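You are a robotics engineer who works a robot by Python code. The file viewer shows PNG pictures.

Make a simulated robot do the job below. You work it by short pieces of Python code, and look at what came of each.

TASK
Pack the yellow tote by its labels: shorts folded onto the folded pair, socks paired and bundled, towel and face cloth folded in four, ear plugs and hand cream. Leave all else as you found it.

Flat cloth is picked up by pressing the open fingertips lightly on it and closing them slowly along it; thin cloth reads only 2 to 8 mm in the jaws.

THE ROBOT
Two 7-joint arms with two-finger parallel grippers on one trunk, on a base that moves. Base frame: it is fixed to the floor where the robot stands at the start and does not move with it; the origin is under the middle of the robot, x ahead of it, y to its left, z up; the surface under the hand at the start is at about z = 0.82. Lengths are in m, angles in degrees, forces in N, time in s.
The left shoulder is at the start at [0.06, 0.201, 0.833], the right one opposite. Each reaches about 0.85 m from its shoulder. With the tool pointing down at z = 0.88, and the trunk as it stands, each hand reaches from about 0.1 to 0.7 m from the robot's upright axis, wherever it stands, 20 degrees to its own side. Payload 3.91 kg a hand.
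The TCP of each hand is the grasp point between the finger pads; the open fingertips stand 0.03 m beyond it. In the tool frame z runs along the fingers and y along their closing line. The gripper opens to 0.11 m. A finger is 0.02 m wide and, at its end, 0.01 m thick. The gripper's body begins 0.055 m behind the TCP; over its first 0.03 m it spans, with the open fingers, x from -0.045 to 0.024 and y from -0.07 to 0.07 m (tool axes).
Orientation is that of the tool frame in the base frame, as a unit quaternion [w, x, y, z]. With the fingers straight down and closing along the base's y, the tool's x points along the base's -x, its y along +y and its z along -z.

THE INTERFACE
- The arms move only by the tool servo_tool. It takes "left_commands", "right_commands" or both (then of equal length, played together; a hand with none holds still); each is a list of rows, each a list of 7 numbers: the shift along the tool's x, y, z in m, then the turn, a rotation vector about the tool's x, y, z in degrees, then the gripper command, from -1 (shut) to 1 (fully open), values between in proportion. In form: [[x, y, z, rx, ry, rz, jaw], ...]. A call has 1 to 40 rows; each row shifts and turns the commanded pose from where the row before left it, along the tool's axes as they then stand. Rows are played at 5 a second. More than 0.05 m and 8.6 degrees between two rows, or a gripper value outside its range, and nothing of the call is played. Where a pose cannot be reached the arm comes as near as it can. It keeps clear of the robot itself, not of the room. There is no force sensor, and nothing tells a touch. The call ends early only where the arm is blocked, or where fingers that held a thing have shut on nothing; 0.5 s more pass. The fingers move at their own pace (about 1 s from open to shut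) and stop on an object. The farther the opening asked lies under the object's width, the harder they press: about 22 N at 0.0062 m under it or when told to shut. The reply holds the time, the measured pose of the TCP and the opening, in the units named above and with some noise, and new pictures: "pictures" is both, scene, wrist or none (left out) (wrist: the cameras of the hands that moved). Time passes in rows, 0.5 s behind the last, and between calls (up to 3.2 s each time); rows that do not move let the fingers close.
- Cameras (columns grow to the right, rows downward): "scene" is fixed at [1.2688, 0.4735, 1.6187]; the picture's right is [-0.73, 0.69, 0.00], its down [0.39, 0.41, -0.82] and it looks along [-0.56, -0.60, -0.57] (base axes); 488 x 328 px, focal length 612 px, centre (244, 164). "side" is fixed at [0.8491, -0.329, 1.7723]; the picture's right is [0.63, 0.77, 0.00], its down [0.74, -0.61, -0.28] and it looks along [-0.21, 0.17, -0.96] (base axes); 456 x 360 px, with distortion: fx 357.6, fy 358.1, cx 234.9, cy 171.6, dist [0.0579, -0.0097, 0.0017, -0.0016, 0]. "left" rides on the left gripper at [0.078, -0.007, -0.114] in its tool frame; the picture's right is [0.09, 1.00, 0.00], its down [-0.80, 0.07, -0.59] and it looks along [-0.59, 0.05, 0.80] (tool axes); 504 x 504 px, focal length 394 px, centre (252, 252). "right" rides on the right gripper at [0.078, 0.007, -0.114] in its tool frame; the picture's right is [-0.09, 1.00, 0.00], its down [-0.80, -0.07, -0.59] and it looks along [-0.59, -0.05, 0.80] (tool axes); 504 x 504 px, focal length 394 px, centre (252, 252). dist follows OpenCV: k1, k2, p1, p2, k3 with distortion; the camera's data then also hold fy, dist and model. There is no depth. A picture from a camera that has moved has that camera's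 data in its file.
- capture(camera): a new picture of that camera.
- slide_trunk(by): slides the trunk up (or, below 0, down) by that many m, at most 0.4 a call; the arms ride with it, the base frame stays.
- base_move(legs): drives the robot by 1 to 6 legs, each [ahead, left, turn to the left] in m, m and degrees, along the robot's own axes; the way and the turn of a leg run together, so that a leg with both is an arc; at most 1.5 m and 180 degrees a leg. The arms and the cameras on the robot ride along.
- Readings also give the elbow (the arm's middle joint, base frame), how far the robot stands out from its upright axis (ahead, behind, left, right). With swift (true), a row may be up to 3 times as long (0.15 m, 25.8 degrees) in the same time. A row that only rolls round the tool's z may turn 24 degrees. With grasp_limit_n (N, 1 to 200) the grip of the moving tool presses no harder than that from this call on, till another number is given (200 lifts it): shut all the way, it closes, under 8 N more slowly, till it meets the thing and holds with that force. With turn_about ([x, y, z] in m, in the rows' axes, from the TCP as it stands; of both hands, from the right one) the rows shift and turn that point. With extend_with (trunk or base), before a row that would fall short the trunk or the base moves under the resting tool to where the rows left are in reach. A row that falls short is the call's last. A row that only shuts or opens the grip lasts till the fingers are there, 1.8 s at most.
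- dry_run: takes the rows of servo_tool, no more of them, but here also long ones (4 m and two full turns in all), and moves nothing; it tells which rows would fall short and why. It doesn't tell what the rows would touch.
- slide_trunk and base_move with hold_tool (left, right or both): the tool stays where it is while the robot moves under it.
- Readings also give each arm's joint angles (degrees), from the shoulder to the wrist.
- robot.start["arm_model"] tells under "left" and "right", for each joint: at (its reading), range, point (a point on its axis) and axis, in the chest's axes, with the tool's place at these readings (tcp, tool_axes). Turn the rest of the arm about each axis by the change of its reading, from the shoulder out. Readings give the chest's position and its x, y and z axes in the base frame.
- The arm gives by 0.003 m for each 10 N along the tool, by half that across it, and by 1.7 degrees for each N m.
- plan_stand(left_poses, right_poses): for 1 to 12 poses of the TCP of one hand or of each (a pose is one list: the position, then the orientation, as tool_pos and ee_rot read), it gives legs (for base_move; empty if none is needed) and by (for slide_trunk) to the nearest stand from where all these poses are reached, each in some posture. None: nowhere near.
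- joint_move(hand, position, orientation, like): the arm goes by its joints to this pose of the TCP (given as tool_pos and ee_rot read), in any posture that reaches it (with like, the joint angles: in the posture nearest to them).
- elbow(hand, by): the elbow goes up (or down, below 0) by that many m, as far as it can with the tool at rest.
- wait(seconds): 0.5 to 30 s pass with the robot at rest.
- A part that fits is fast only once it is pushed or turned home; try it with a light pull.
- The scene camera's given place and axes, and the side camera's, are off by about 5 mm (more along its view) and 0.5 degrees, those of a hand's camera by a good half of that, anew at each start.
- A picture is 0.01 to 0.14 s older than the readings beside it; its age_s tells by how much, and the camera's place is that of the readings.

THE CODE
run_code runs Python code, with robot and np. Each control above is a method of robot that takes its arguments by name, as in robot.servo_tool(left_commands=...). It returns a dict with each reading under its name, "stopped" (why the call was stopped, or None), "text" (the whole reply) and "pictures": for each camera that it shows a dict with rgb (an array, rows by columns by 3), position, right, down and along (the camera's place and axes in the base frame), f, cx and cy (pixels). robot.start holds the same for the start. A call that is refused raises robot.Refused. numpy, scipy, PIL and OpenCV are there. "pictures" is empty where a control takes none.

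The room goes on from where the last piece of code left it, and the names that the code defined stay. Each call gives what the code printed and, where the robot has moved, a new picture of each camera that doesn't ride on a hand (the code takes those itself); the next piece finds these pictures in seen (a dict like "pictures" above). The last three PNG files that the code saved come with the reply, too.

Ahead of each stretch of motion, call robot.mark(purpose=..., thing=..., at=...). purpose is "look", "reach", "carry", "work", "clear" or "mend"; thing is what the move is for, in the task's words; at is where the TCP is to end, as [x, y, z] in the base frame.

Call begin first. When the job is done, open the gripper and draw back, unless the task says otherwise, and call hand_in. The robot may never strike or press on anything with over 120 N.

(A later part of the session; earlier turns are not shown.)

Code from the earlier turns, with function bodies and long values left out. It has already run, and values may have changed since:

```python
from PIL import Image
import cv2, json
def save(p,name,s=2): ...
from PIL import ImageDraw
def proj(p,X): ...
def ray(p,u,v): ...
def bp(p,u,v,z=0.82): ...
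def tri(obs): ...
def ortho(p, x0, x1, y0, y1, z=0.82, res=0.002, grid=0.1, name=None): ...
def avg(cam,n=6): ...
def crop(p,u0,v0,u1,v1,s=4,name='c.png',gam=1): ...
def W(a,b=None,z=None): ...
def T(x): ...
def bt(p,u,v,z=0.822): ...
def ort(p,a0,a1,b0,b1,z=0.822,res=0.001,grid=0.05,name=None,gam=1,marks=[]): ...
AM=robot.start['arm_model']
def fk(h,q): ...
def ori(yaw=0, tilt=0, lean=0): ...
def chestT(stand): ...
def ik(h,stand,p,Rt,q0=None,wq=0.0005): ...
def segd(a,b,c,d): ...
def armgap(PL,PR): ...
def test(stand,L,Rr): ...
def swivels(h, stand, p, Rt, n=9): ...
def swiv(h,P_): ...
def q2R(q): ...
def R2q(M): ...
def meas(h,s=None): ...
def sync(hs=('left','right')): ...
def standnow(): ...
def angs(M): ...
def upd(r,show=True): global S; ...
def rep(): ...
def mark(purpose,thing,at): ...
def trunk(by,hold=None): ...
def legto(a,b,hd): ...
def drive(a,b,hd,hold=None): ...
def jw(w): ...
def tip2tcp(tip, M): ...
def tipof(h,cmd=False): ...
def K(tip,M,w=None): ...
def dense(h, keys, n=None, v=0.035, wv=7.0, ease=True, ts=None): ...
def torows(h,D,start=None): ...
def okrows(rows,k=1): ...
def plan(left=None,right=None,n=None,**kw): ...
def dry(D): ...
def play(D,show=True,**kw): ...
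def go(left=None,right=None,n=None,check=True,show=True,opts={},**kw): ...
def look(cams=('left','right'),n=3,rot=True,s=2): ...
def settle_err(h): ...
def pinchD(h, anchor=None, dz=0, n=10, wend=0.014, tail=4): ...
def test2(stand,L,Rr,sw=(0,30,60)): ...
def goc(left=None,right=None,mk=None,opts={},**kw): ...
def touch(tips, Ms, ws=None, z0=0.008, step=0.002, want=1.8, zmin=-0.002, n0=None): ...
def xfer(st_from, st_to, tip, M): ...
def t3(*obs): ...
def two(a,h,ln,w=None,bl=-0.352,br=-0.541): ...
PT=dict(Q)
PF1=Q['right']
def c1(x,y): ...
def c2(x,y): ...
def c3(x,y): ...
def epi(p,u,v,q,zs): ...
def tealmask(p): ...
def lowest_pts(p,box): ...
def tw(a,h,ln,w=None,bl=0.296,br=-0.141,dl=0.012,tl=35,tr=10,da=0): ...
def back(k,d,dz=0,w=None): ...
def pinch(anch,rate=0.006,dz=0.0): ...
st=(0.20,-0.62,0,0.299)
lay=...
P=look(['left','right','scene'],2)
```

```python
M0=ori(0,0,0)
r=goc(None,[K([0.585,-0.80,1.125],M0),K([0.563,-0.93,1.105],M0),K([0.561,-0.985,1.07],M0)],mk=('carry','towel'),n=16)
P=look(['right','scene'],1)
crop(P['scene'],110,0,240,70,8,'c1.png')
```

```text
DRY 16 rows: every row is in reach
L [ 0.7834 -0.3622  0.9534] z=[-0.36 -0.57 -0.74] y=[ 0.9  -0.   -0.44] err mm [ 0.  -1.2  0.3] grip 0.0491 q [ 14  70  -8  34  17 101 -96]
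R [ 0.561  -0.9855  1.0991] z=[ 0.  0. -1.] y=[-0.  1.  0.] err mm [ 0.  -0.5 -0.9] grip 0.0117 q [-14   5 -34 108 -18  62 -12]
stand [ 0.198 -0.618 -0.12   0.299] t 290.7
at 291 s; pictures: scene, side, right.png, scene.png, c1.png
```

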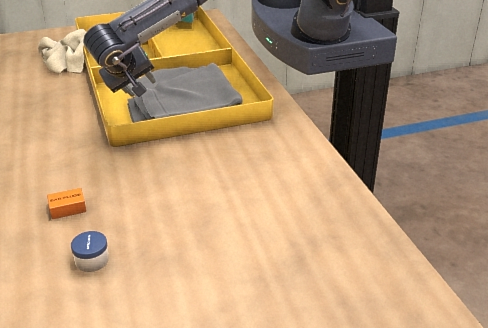

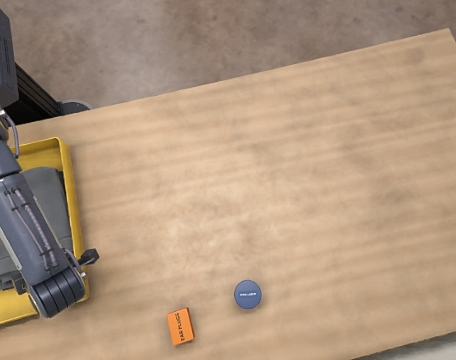

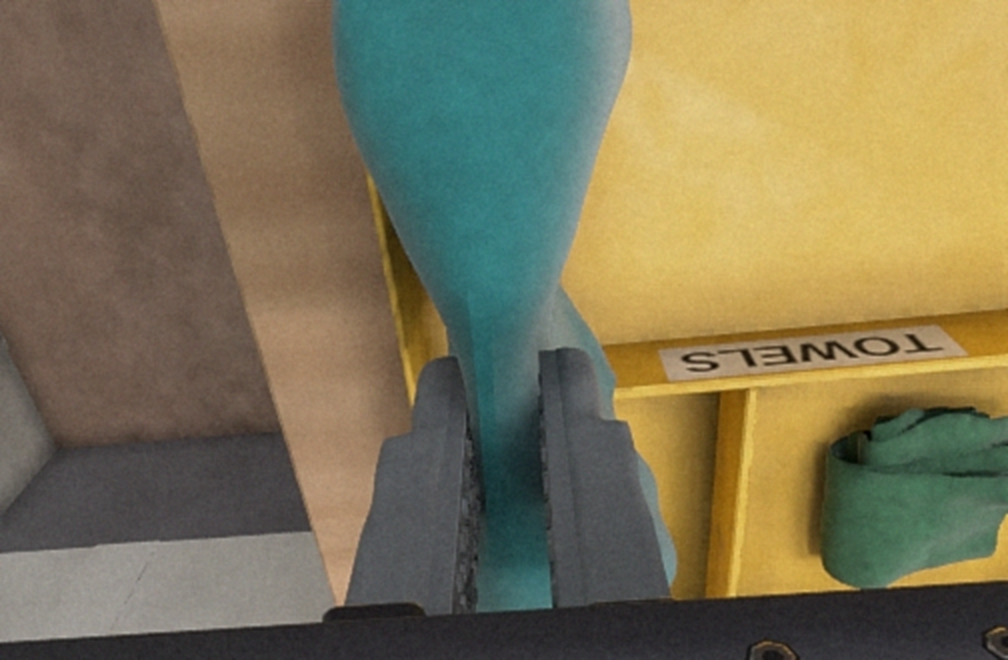

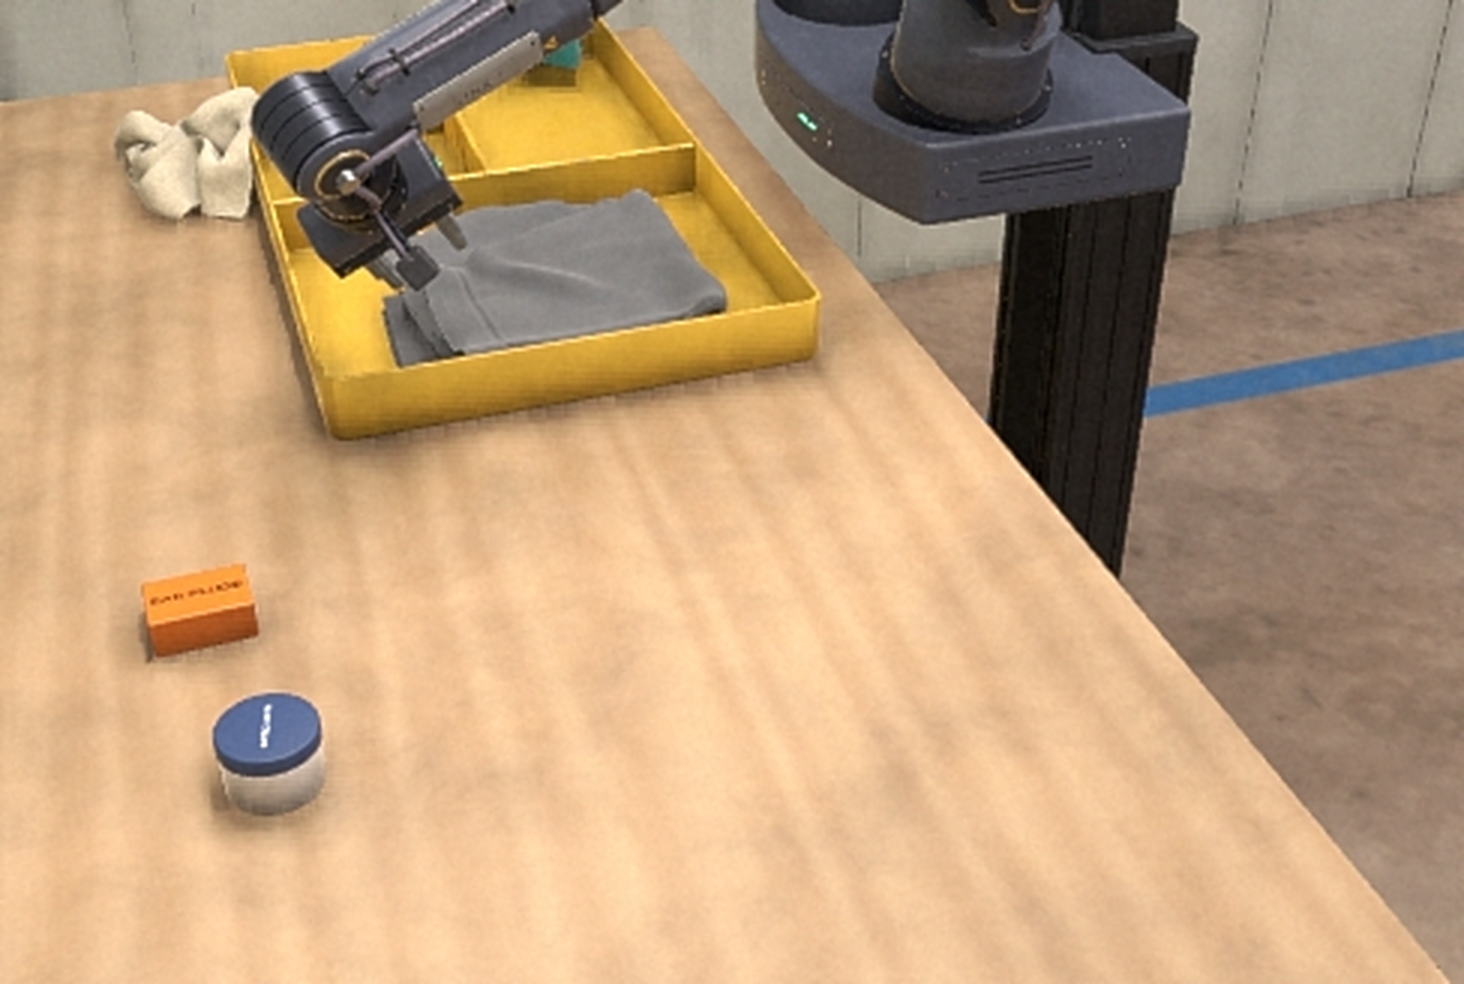

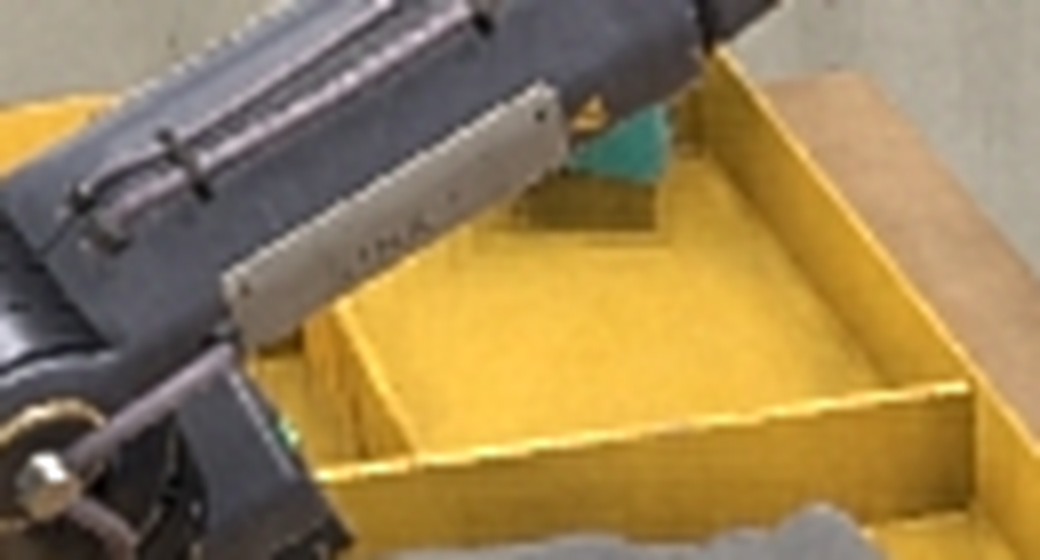

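```python
A_=0.558
ks=[K([A_,-0.972,1.050],ori(0,0,-2)),K([A_,-0.935,1.022],ori(0,0,-7)),K([A_,-0.875,0.972],ori(0,0,-15)),K([A_,-0.805,0.908],ori(0,0,-25)),K([A_,-0.742,0.864],ori(0,0,-33))]
r=goc(None,ks,mk=('carry','towel'),n=20)
P=look(['right','left','scene'],2)
crop(P['scene'],110,0,240,70,8,'c1.png')
```

```text
DRY 20 rows: every row is in reach
L [ 0.7835 -0.3612  0.9531] z=[-0.36 -0.57 -0.74] y=[ 0.9   0.   -0.44] err mm [ 0.1 -0.3  0. ] grip 0.0491 q [ 14  70  -8  34  16 101 -96]
R [ 0.5583 -0.7254  0.8889] z=[-0.   -0.54 -0.84] y=[-0.    0.84 -0.54] err mm [ 0.3  0.2 -0.3] grip 0.0112 q [-51  64 -25 111 -29  44  60]
stand [ 0.198 -0.618 -0.12   0.299] t 296.7
at 297 s; pictures: scene, side, left.png, scene.png, c1.png
```

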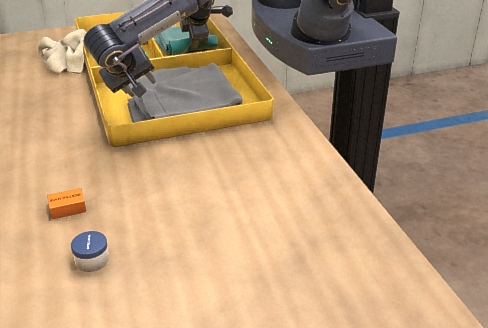

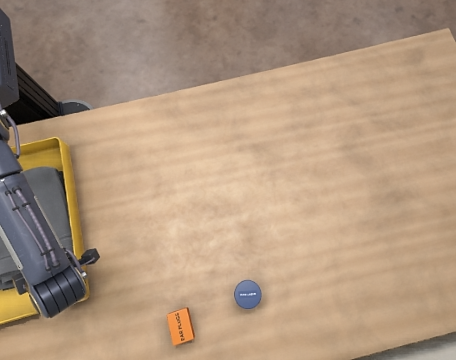

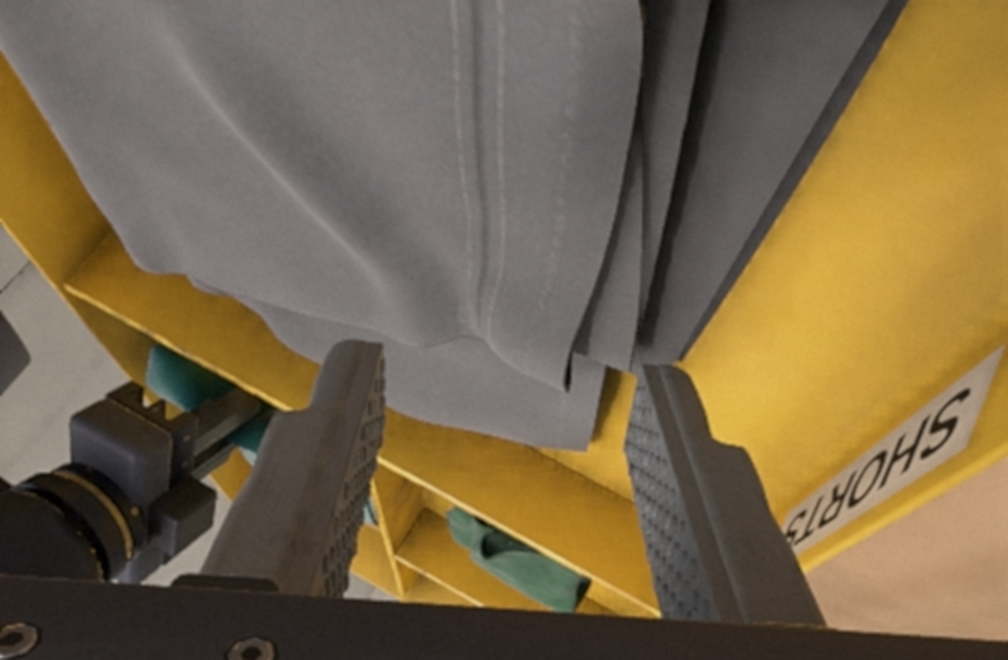

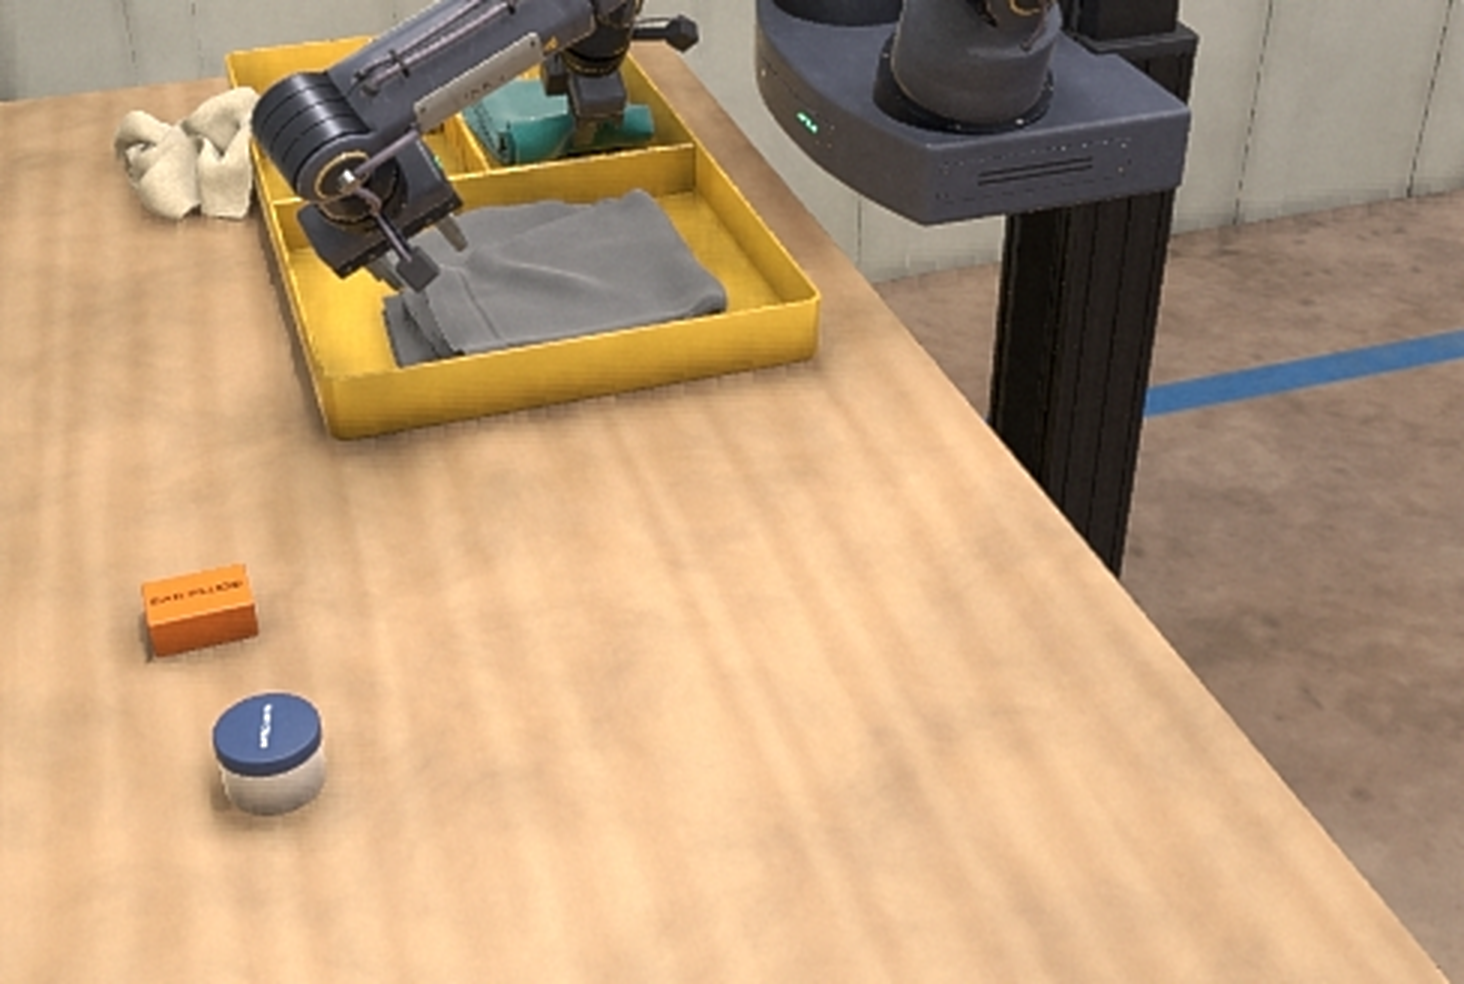

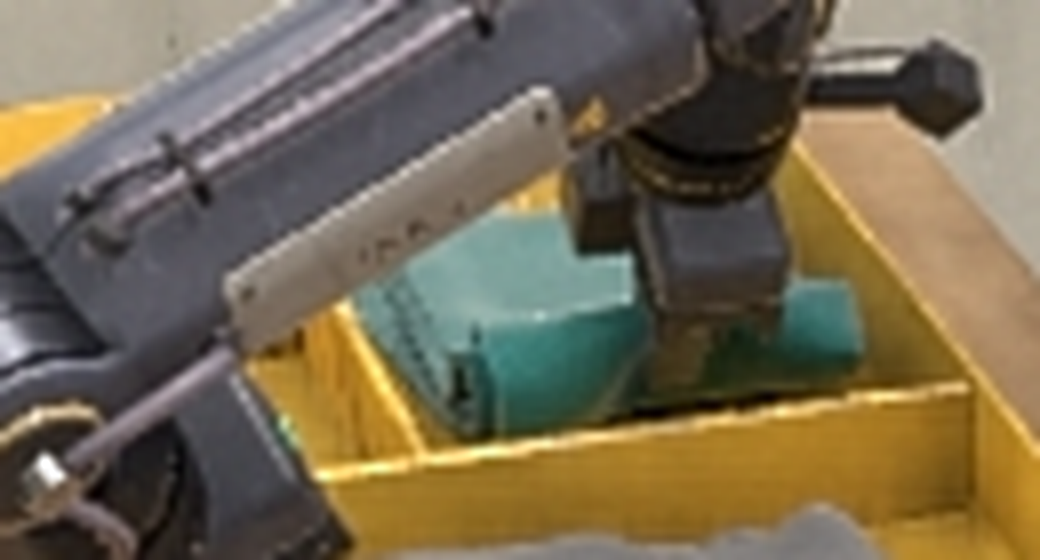

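```python
save(P['right']['rgb'],'right.png',2)
ort(P['right'],0.42,0.72,-1.06,-0.62,z=0.84,res=0.0005,name='top.png')
```

```text
at 297 s; pictures: right.png, top.png
```

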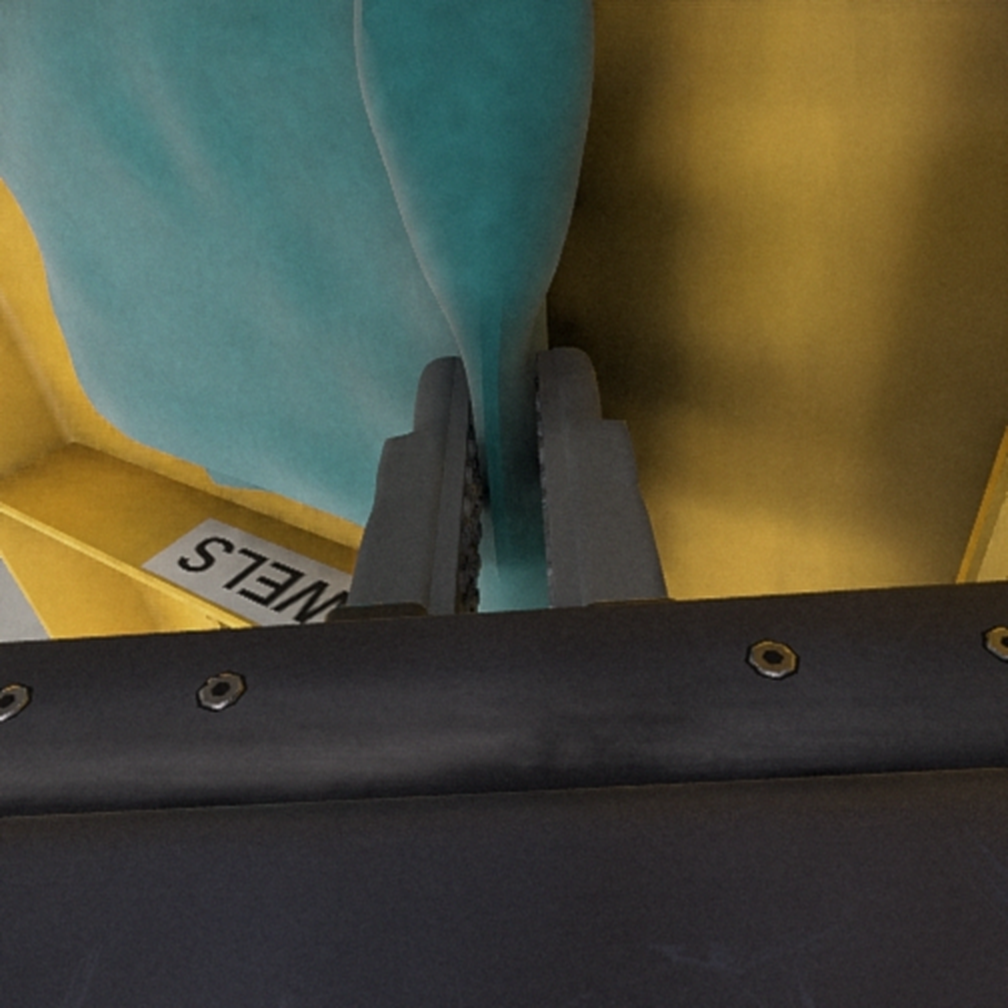

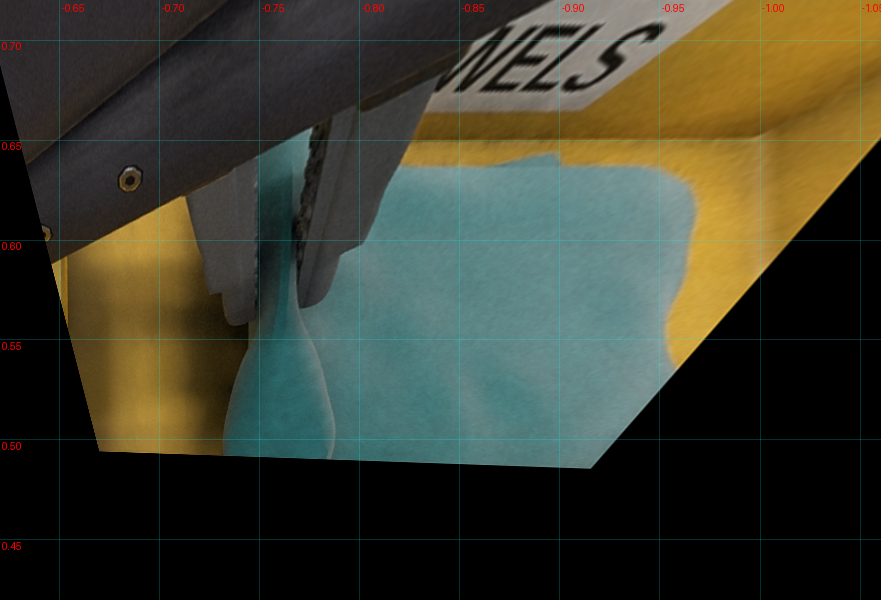

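```python
print(type(PF1), PF1.keys() if isinstance(PF1,dict) else '')
def info(p): print(T(p['position']),p['rgb'].shape)
p1=PF1 if 'rgb' in PF1 else PF1['right']; p2=PT['right']
for i,p in enumerate([p1,p2]):
    info(p); uv=proj(p,W(np.array([[0.93,-0.81,0.86]])))[0]; print(uv)
    u,v=int(uv[0]),int(uv[1]); crop(p,max(0,u-130),max(0,v-100),min(504,u+130),min(504,v+100),4,'c%d.png'%(i+1),1.3)
```

```text
<class 'dict'> dict_keys(['position', 'right', 'down', 'along', 'f', 'cx', 'cy', 'age_s', 'rgb'])
[ 0.6473 -0.7733  1.1719] (504, 504, 3)
[236.736  236.4725]
[ 0.5276 -0.4618  1.2558] (504, 504, 3)
[265.3574 214.0385]
at 297 s; pictures: c1.png, c2.png
```

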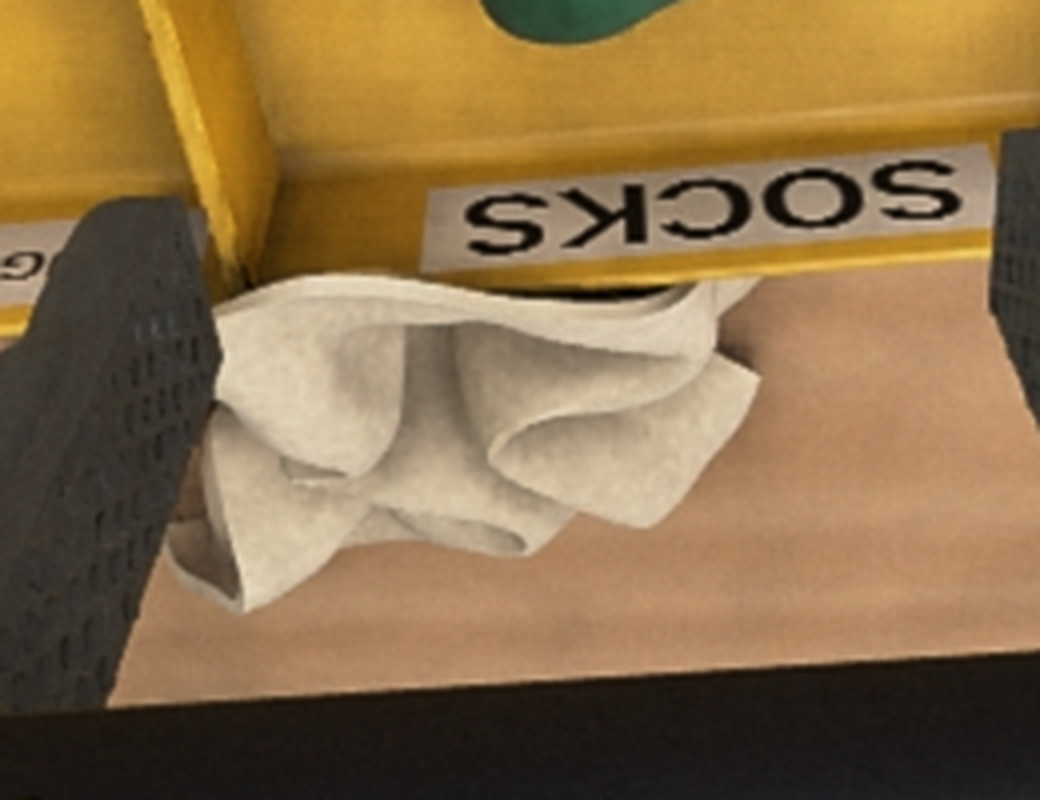

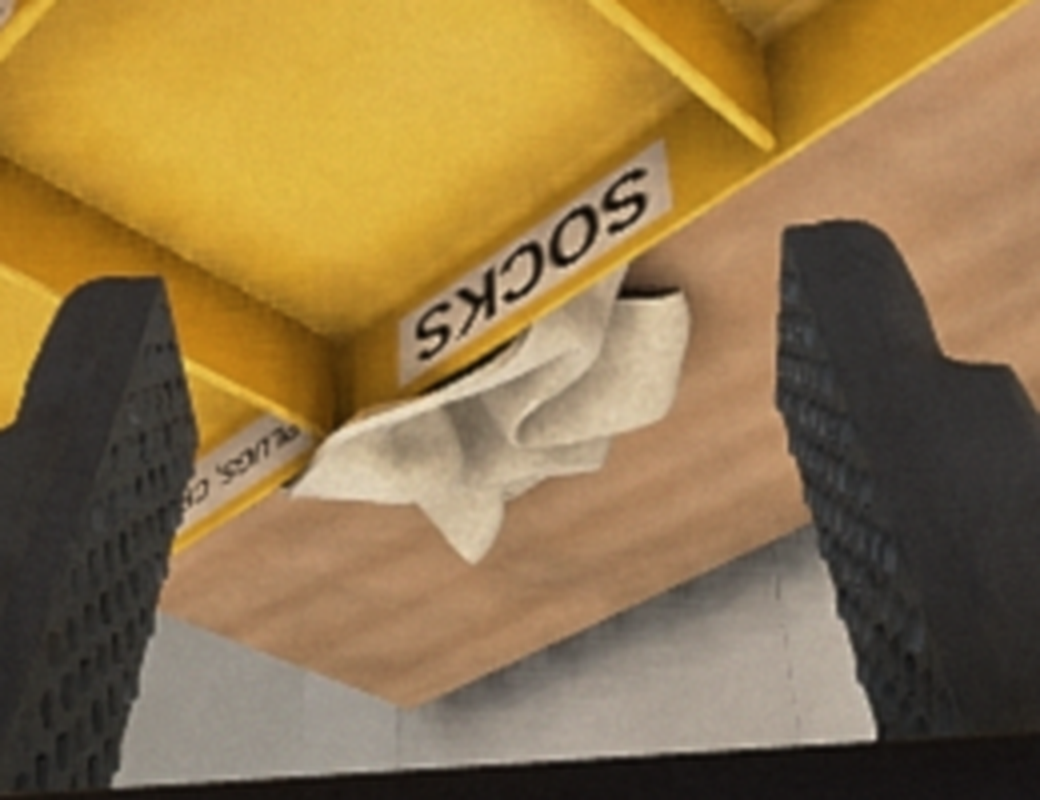

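```python
def camof(h,k):
    p,M=k[0],k[1]
    s=-1 if h=='left' else 1
    pos=p+M@np.array([0.078,0.007*s,-0.114]); rt=M@np.array([-0.09*s,1,0]); dn=M@np.array([-0.80,-0.07*s,-0.59]); al=M@np.array([-0.59,-0.05*s,0.80])
    return pos,rt,dn,al
def pj(h,k,pts):
    pos,rt,dn,al=camof(h,k); d=np.array(pts)-pos
    return np.round(np.stack([252+394*(d@rt)/(d@al),252+394*(d@dn)/(d@al)],1)).astype(int).tolist()
pts=[[0.64,-0.96,0.84],[0.64,-0.75,0.84],[0.89,-0.72,0.825],[0.87,-0.92,0.89],[0.99,-0.85,0.85]]
st=standnow()
for tip,yaw,tilt in [([0.81,-0.68,1.01],-100,20),([0.82,-0.66,1.0],-100,25),([0.83,-0.64,1.0],-100,25),([0.83,-0.62,0.99],-98,25)]:
    k=K(tip,ori(yaw,tilt,0)); s=swivels('left',st,k[0],k[1],5)
    print(tip,yaw,tilt,pj('left',k,pts),[(int(x[0]),np.round(x[1]).astype(int).tolist()) for x in s][:2])
```

```text
[0.81, -0.68, 1.01] -100 20 [[143, 247], [63, 106], [373, 38], [332, 259], [463, 180]] [(0, [-27, 68, -21, 43, 20, 75, -87]), (20, [-20, 66, 1, 43, 0, 74, -79])]
[0.82, -0.66, 1.0] -100 25 [[141, 238], [58, 112], [363, 49], [323, 254], [451, 182]] [(0, [-23, 68, -21, 43, 26, 75, -93]), (20, [-16, 66, 1, 43, 5, 73, -85])]
[0.83, -0.64, 1.0] -100 25 [[139, 245], [59, 130], [346, 73], [313, 263], [434, 195]] [(0, [-21, 68, -21, 41, 26, 77, -94]), (20, [-14, 67, 0, 41, 5, 75, -87])]
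[0.83, -0.62, 0.99] -98 25 [[133, 256], [59, 149], [340, 105], [304, 278], [420, 217]] [(0, [-20, 67, -22, 45, 26, 74, -95]), (20, [-12, 65, 0, 45, 5, 72, -87])]
at 297 s; pictures: none, as the robot has not moved
```

```python
r=goc([K([0.83,-0.64,1.0],ori(-100,25,0),0.10)],None,mk=('reach','face cloth'),n=11)
P=look(['left','scene'],4); PL1=P['left']
crop(P['scene'],110,0,240,70,8,'c1.png')
```

```text
DRY 11 rows: every row is in reach
L [ 0.8314 -0.6289  1.0319] z=[-0.07 -0.42 -0.91] y=[ 0.98 -0.17  0.  ] err mm [-0.8 -1.4  0.5] grip 0.0983 q [-16  66  -6  44  12  74 -89]
R [ 0.5585 -0.7261  0.8888] z=[-0.   -0.54 -0.84] y=[-0.    0.84 -0.54] err mm [ 0.5 -0.5 -0.4] grip 0.0109 q [-51  64 -25 111 -29  44  60]
stand [ 0.198 -0.618 -0.12   0.3  ] t 299.4
at 299 s; pictures: scene, side, left.png, scene.png, c1.png
```

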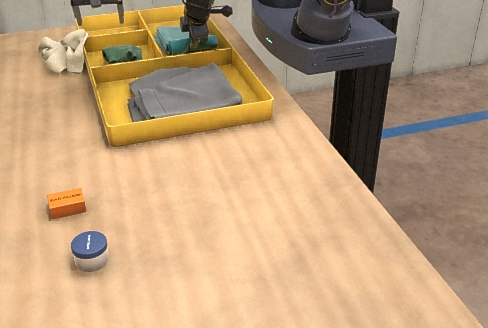

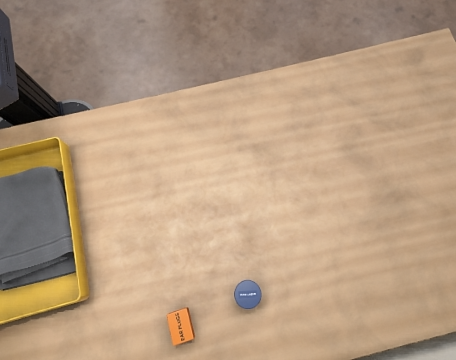

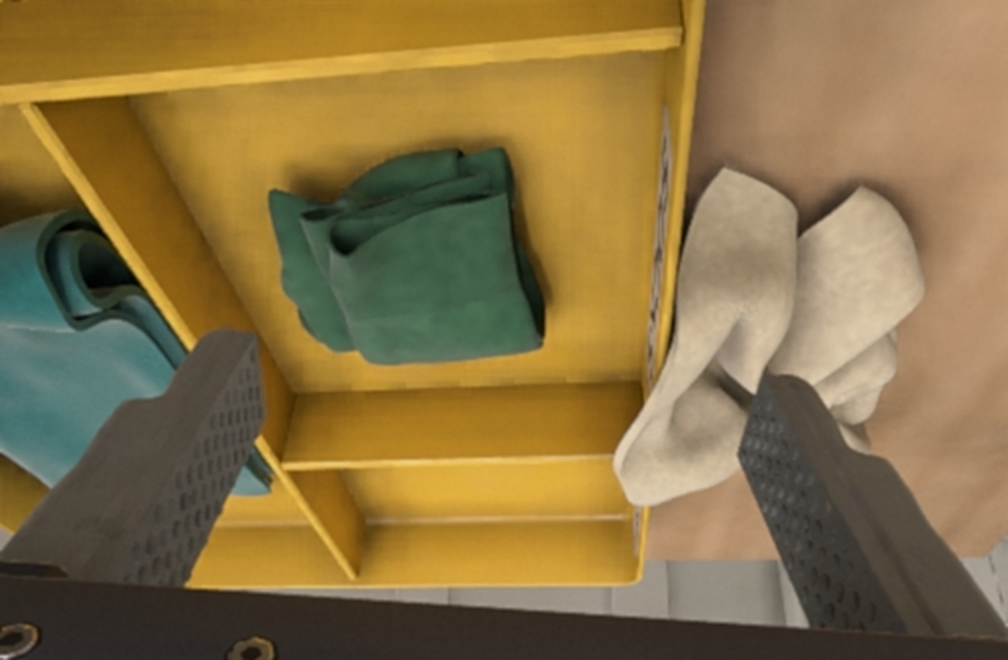

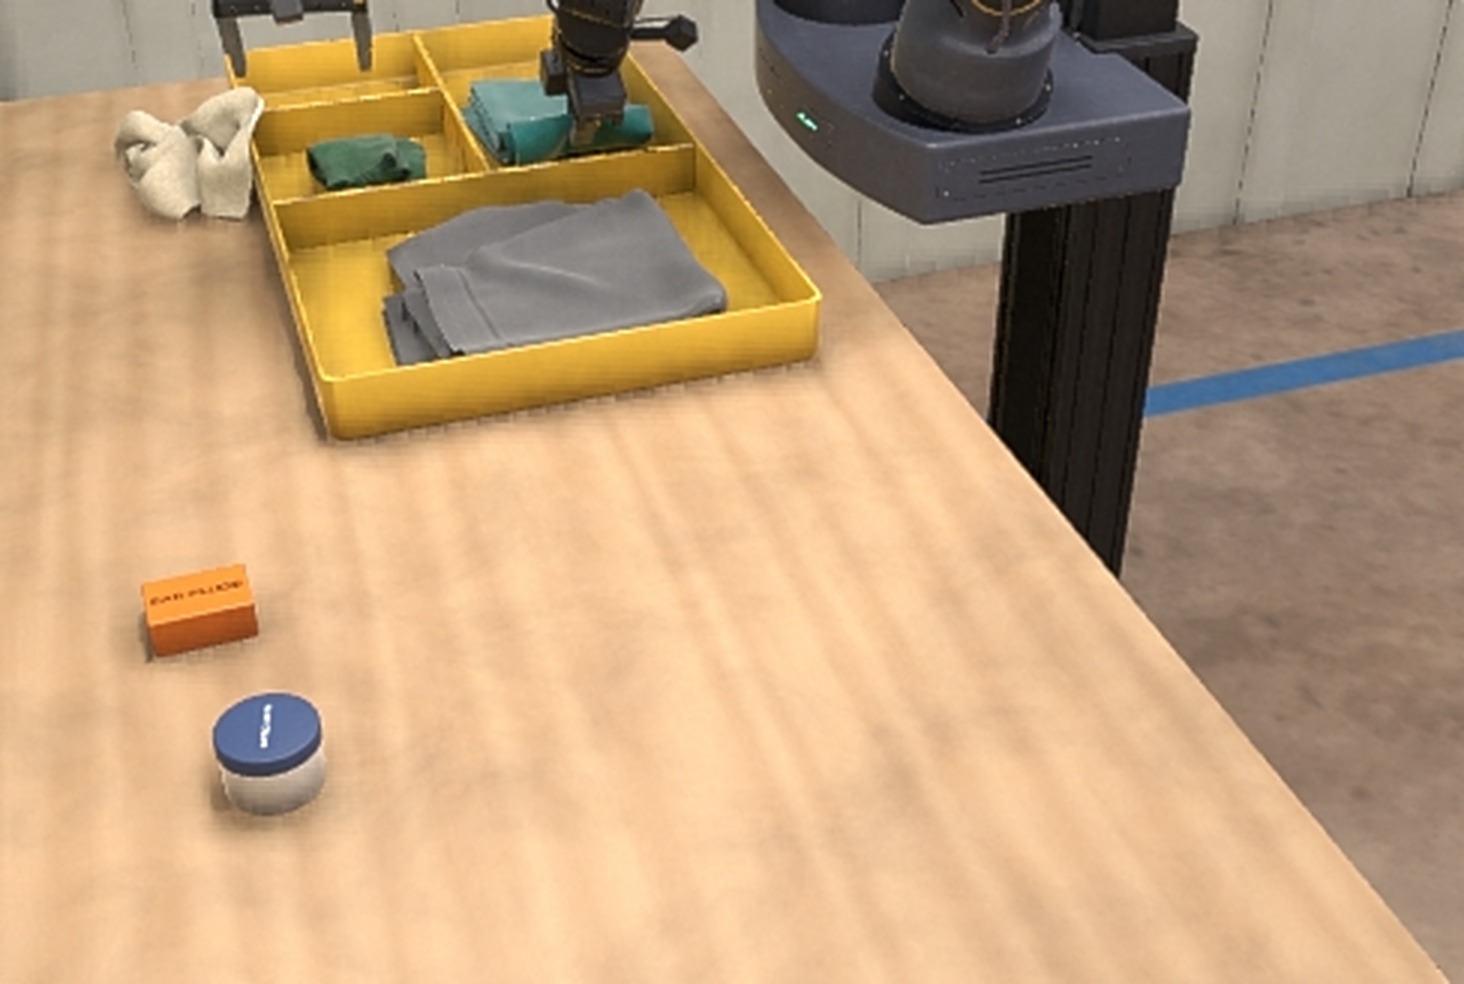

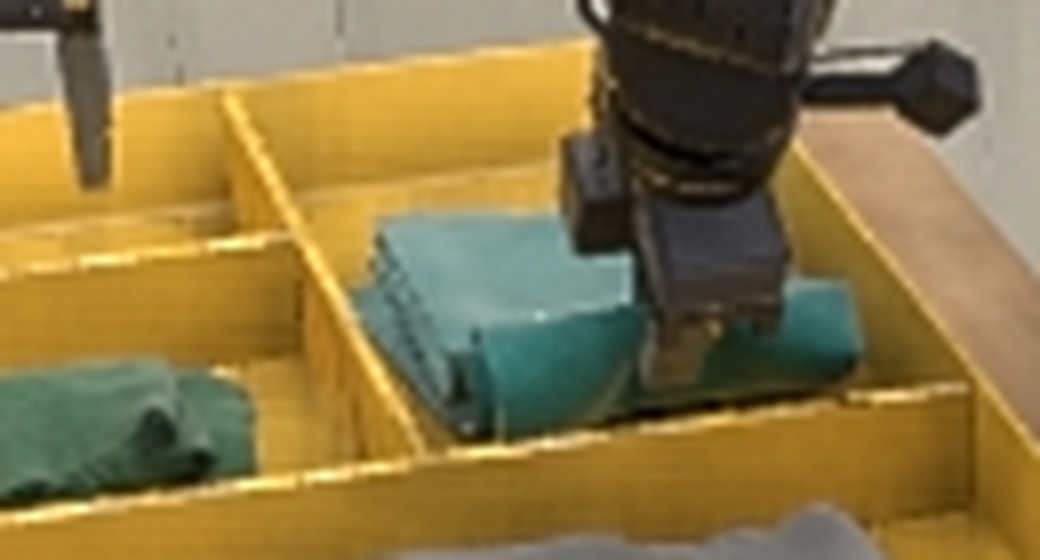

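```python
Q=look(['right','scene','left'],6)
crop(Q['scene'],148,20,178,58,26,'c1.png',0.9)
crop(Q['left'],100,210,160,260,16,'c2.png',0.8)
crop(Q['right'],0,150,200,280,5,'c3.png',0.9)
t3((Q['scene'],154.1,36.5),(Q['right'],103.5,234))
for z in(0.835,0.845,0.855): print(z,bt(Q['scene'],157.75,27.5,z),proj(Q['right'],W(bt(Q['scene'],157.75,27.5,z)[None]))[0],proj(Q['left'],W(bt(Q['scene'],157.75,27.5,z)[None]))[0])
```

```text
[ 0.6421 -0.9064  0.8315] [[-0.4, -1.1], [4.4, -2.3]]
0.835 [ 0.6177 -0.9594  0.835 ] [ 52.2444 193.0376] [124.6613 240.909 ]
0.845 [ 0.6219 -0.9348  0.845 ] [ 61.9992 209.7699] [119.2599 238.0037]
0.855 [ 0.6261 -0.9102  0.855 ] [ 72.8227 228.3352] [113.2688 234.7812]
at 299 s; pictures: c1.png, c2.png, c3.png
```

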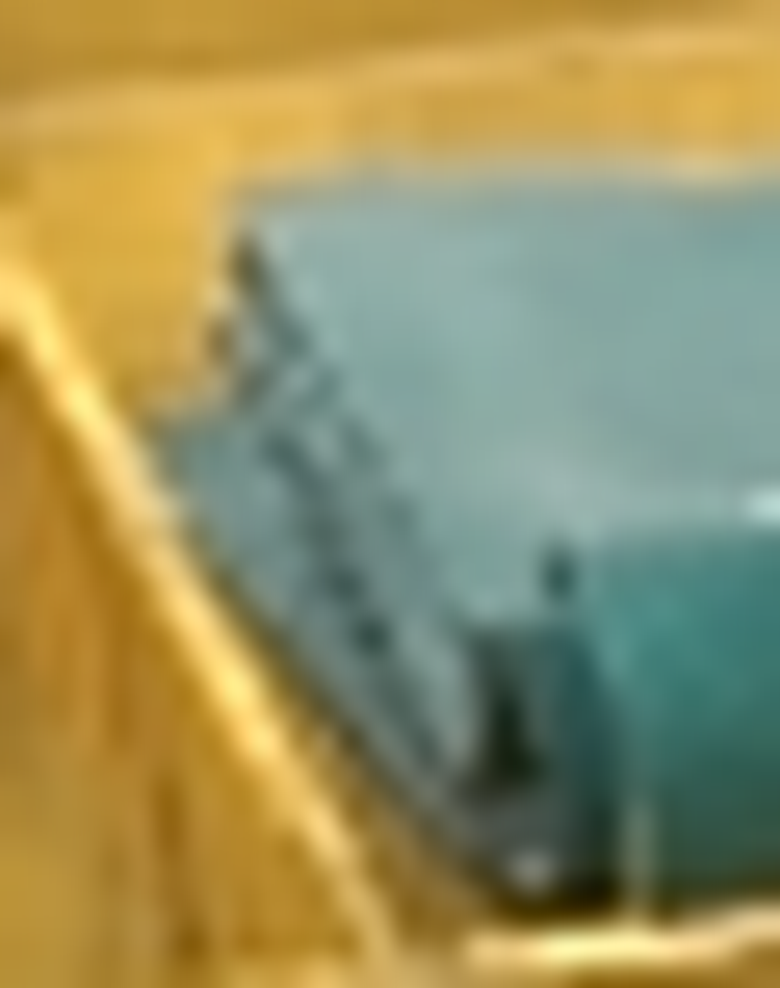

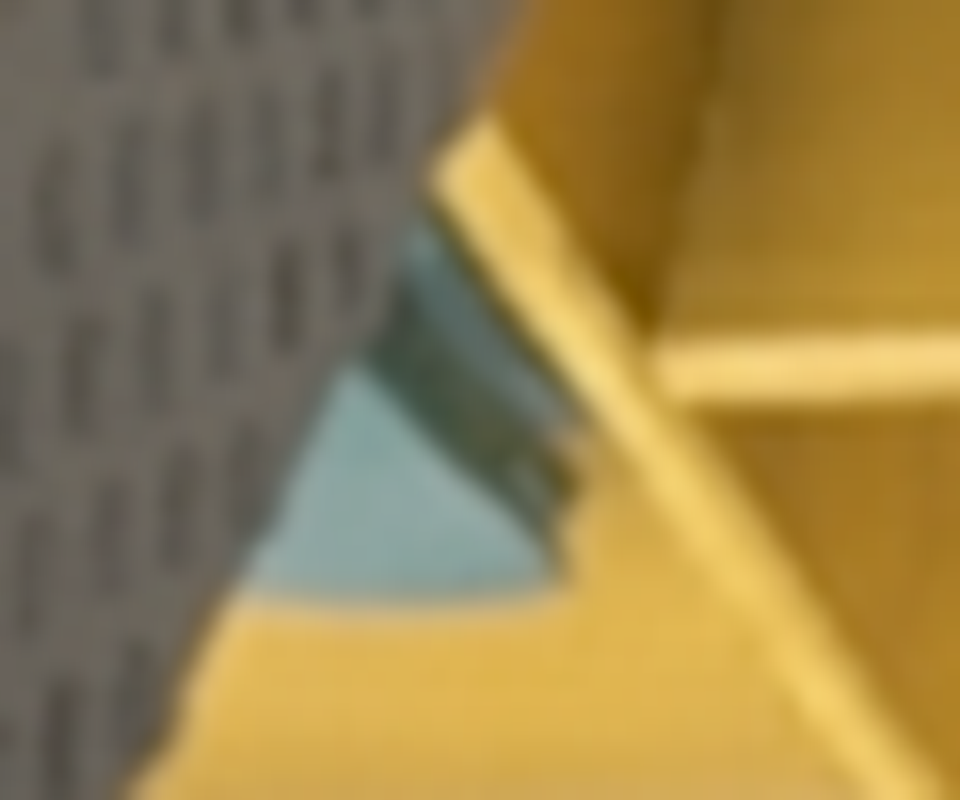

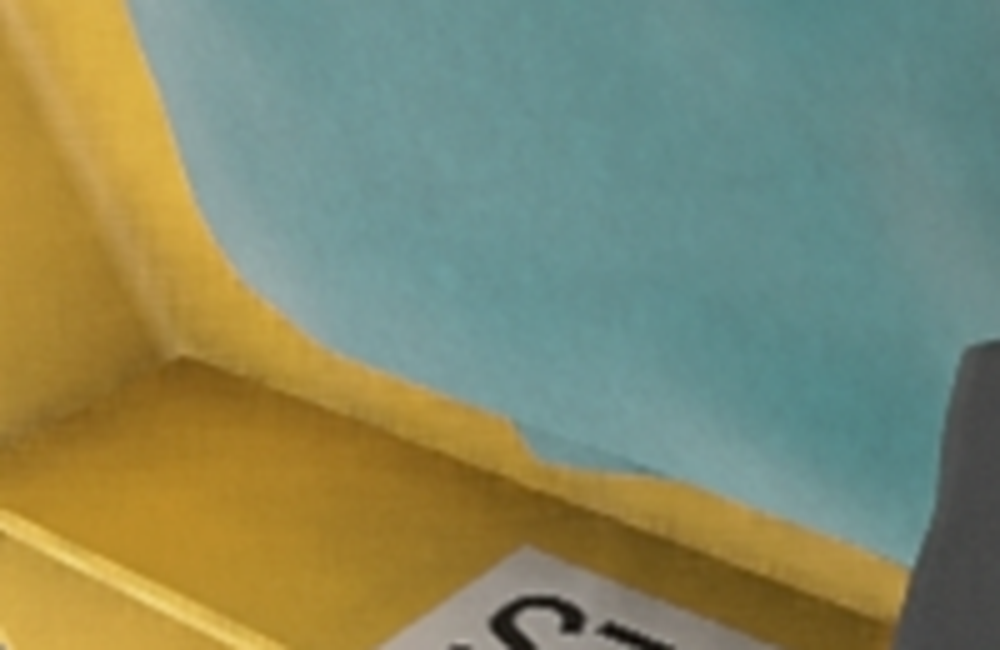

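```python
epi(Q['left'],135.3,246.6,Q['right'],[0.83,0.835,0.84,0.845,0.85,0.855])
print()
epi(Q['left'],135.9,240.6,Q['right'],[0.83,0.835,0.84,0.845])
print()
epi(Q['right'],106,242,Q['left'],[0.826,0.83,0.835,0.84])
def side_ort(p,a,b0,b1,z0,z1,res=0.0003,name='c.png',gam=1):
    bs=np.arange(b1,b0,-res); zs=np.arange(z1,z0,-res); Z,B=np.meshgrid(zs,bs,indexing='ij')
    uv=proj(p,W(np.stack([np.full(B.size,a),B.ravel(),Z.ravel()],1))).reshape(B.shape+(2,)).astype(np.float32)
    im=cv2.remap(p['rgb'],uv[...,0]-0.5,uv[...,1]-0.5,cv2.INTER_CUBIC)
    if gam!=1: im=(255*(im/255.)**gam).astype(np.uint8)
    im=Image.fromarray(im); d=ImageDraw.Draw(im,'RGBA')
    for z in np.arange(np.ceil(z0/0.02)*0.02,z1,0.02):
        r=(z1-z)/res; d.line([(0,r),(im.width,r)],fill=(0,255,255,60)); d.text((2,r),'%.2f'%z,fill=(255,0,0,255))
    for b in np.arange(np.ceil(b0/0.02)*0.02,b1,0.02):
        c=(b1-b)/res; d.line([(c,0),(c,im.height)],fill=(0,255,255,60)); d.text((c+2,2),'%.2f'%b,fill=(255,0,0,255))
    im.save(name)
side_ort(Q['left'],0.635,-1.0,-0.68,0.80,0.91,name='c1.png',gam=0.7)
crop(Q['left'],0,90,140,260,7,'c2.png',0.7)
```

```text
0.83 [ 0.6228 -0.9843  0.83  ] [ 42.4 190.2]
0.835 [ 0.6269 -0.9755  0.835 ] [ 45.1 199.1]
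0.84 [ 0.631  -0.9668  0.84  ] [ 47.9 208.2]
0.845 [ 0.6351 -0.9581  0.845 ] [ 50.8 217.7]
0.85 [ 0.6392 -0.9493  0.85  ] [ 53.8 227.4]
0.855 [ 0.6433 -0.9406  0.855 ] [ 56.9 237.4]

0.83 [ 0.6298 -0.9674  0.83  ] [ 57.3 201.4]
0.835 [ 0.6338 -0.959   0.835 ] [ 60.  210.3]
0.84 [ 0.6378 -0.9506  0.84  ] [ 62.7 219.5]
0.845 [ 0.6417 -0.9421  0.845 ] [ 65.6 229. ]

0.826 [ 0.6611 -0.924   0.826 ] [148.  220.6]
0.83 [ 0.6564 -0.9171  0.83  ] [142.2 220.3]
0.835 [ 0.6506 -0.9085  0.835 ] [134.6 220. ]
0.84 [ 0.6447 -0.8998  0.84  ] [126.9 219.7]
at 299 s; pictures: c1.png, c2.png
```

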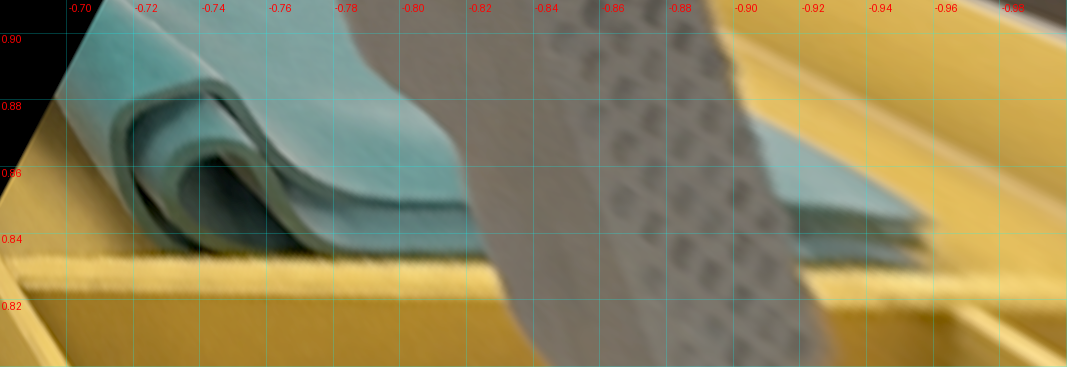

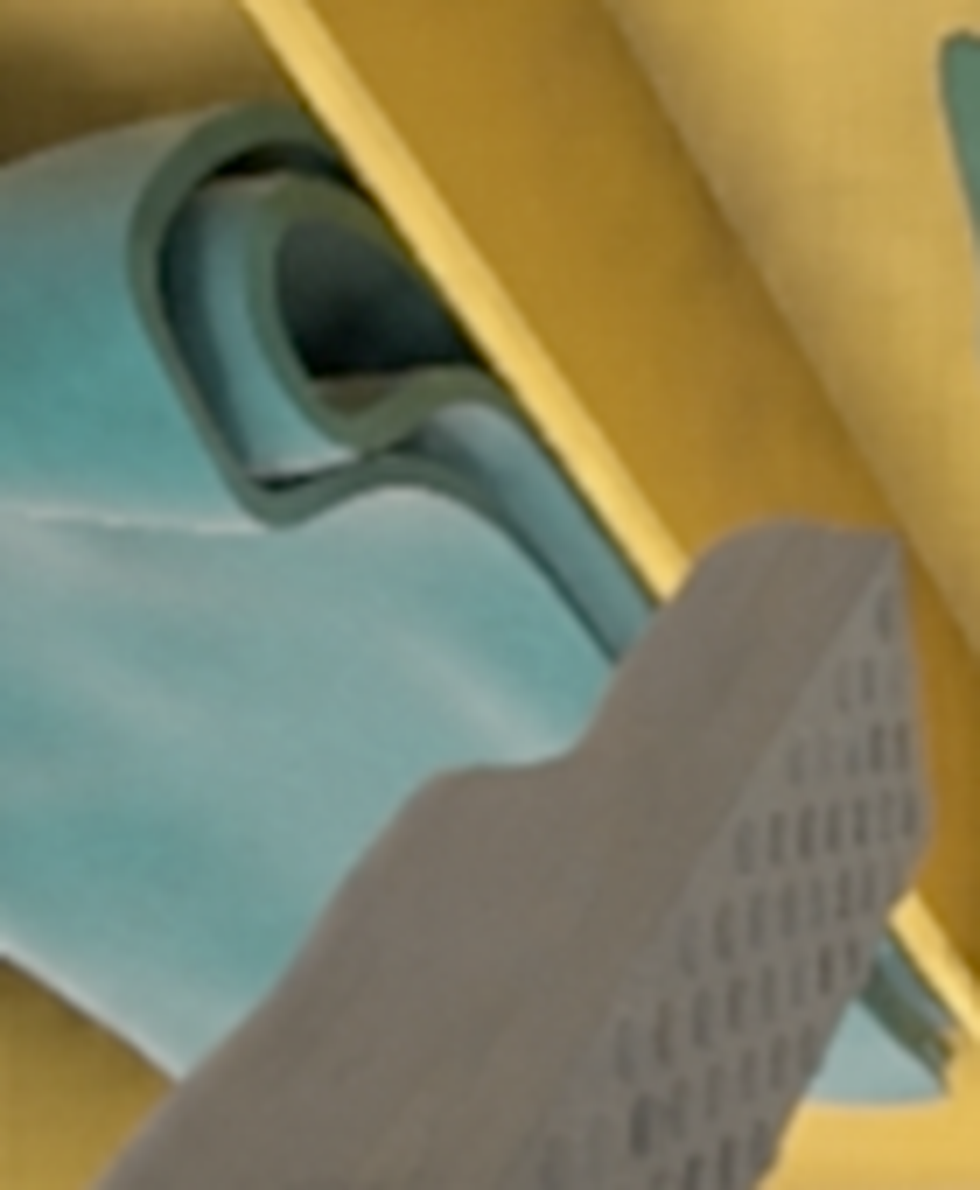

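```python
PL1=Q['left']; PS1=Q['scene']
crop(PL1,295,70,475,270,5,'c1.png',1.5)
crop(PS1,30,22,98,80,15,'c2.png',1.5)
epi(PL1,362.5,84,PS1,[0.82,0.825,0.83,0.84,0.85])
print(); epi(PL1,431,93,PS1,[0.82,0.825,0.83,0.84,0.85])
print(); epi(PL1,431,93,p1,[0.82,0.825,0.83,0.84,0.85])
print(); epi(p2,207.5,237.75,PL1,[0.86,0.87,0.88,0.89,0.90])
print(); epi(p2,207.5,237.75,p1,[0.86,0.87,0.88,0.89,0.90])
```

```text
0.82 [ 0.9061 -0.737   0.82  ] [76.5 71.9]
0.825 [ 0.905 -0.733  0.825] [76.8 70.8]
0.83 [ 0.9039 -0.729   0.83  ] [77.  69.8]
0.84 [ 0.9018 -0.7209  0.84  ] [77.5 67.7]
0.85 [ 0.8996 -0.7128  0.85  ] [78.1 65.6]

0.82 [ 0.9644 -0.7498  0.82  ] [55.8 72.8]
0.825 [ 0.9623 -0.7456  0.825 ] [56.3 71.7]
0.83 [ 0.9602 -0.7413  0.83  ] [56.9 70.7]
0.84 [ 0.9559 -0.7328  0.84  ] [58.  68.6]
0.85 [ 0.9517 -0.7243  0.85  ] [59.2 66.4]

0.82 [ 0.9644 -0.7498  0.82  ] [290.5 231.8]
0.825 [ 0.9623 -0.7456  0.825 ] [294.4 233. ]
0.83 [ 0.9602 -0.7413  0.83  ] [298.4 234.3]
0.84 [ 0.9559 -0.7328  0.84  ] [306.7 236.9]
0.85 [ 0.9517 -0.7243  0.85  ] [315.3 239.6]

0.86 [ 0.9056 -0.931   0.86  ] [341.1 242.7]
0.87 [ 0.896  -0.9191  0.87  ] [334.5 245.2]
0.88 [ 0.8865 -0.9073  0.88  ] [327.5 247.8]
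0.89 [ 0.8769 -0.8954  0.89  ] [320.  250.6]
0.9 [ 0.8674 -0.8836  0.9   ] [312.  253.6]

0.86 [ 0.9056 -0.931   0.86  ] [118.9 226.9]
0.87 [ 0.896  -0.9191  0.87  ] [125.1 225.5]
0.88 [ 0.8865 -0.9073  0.88  ] [131.8 224. ]
0.89 [ 0.8769 -0.8954  0.89  ] [139.  222.4]
0.9 [ 0.8674 -0.8836  0.9   ] [146.8 220.6]
at 299 s; pictures: c1.png, c2.png
```

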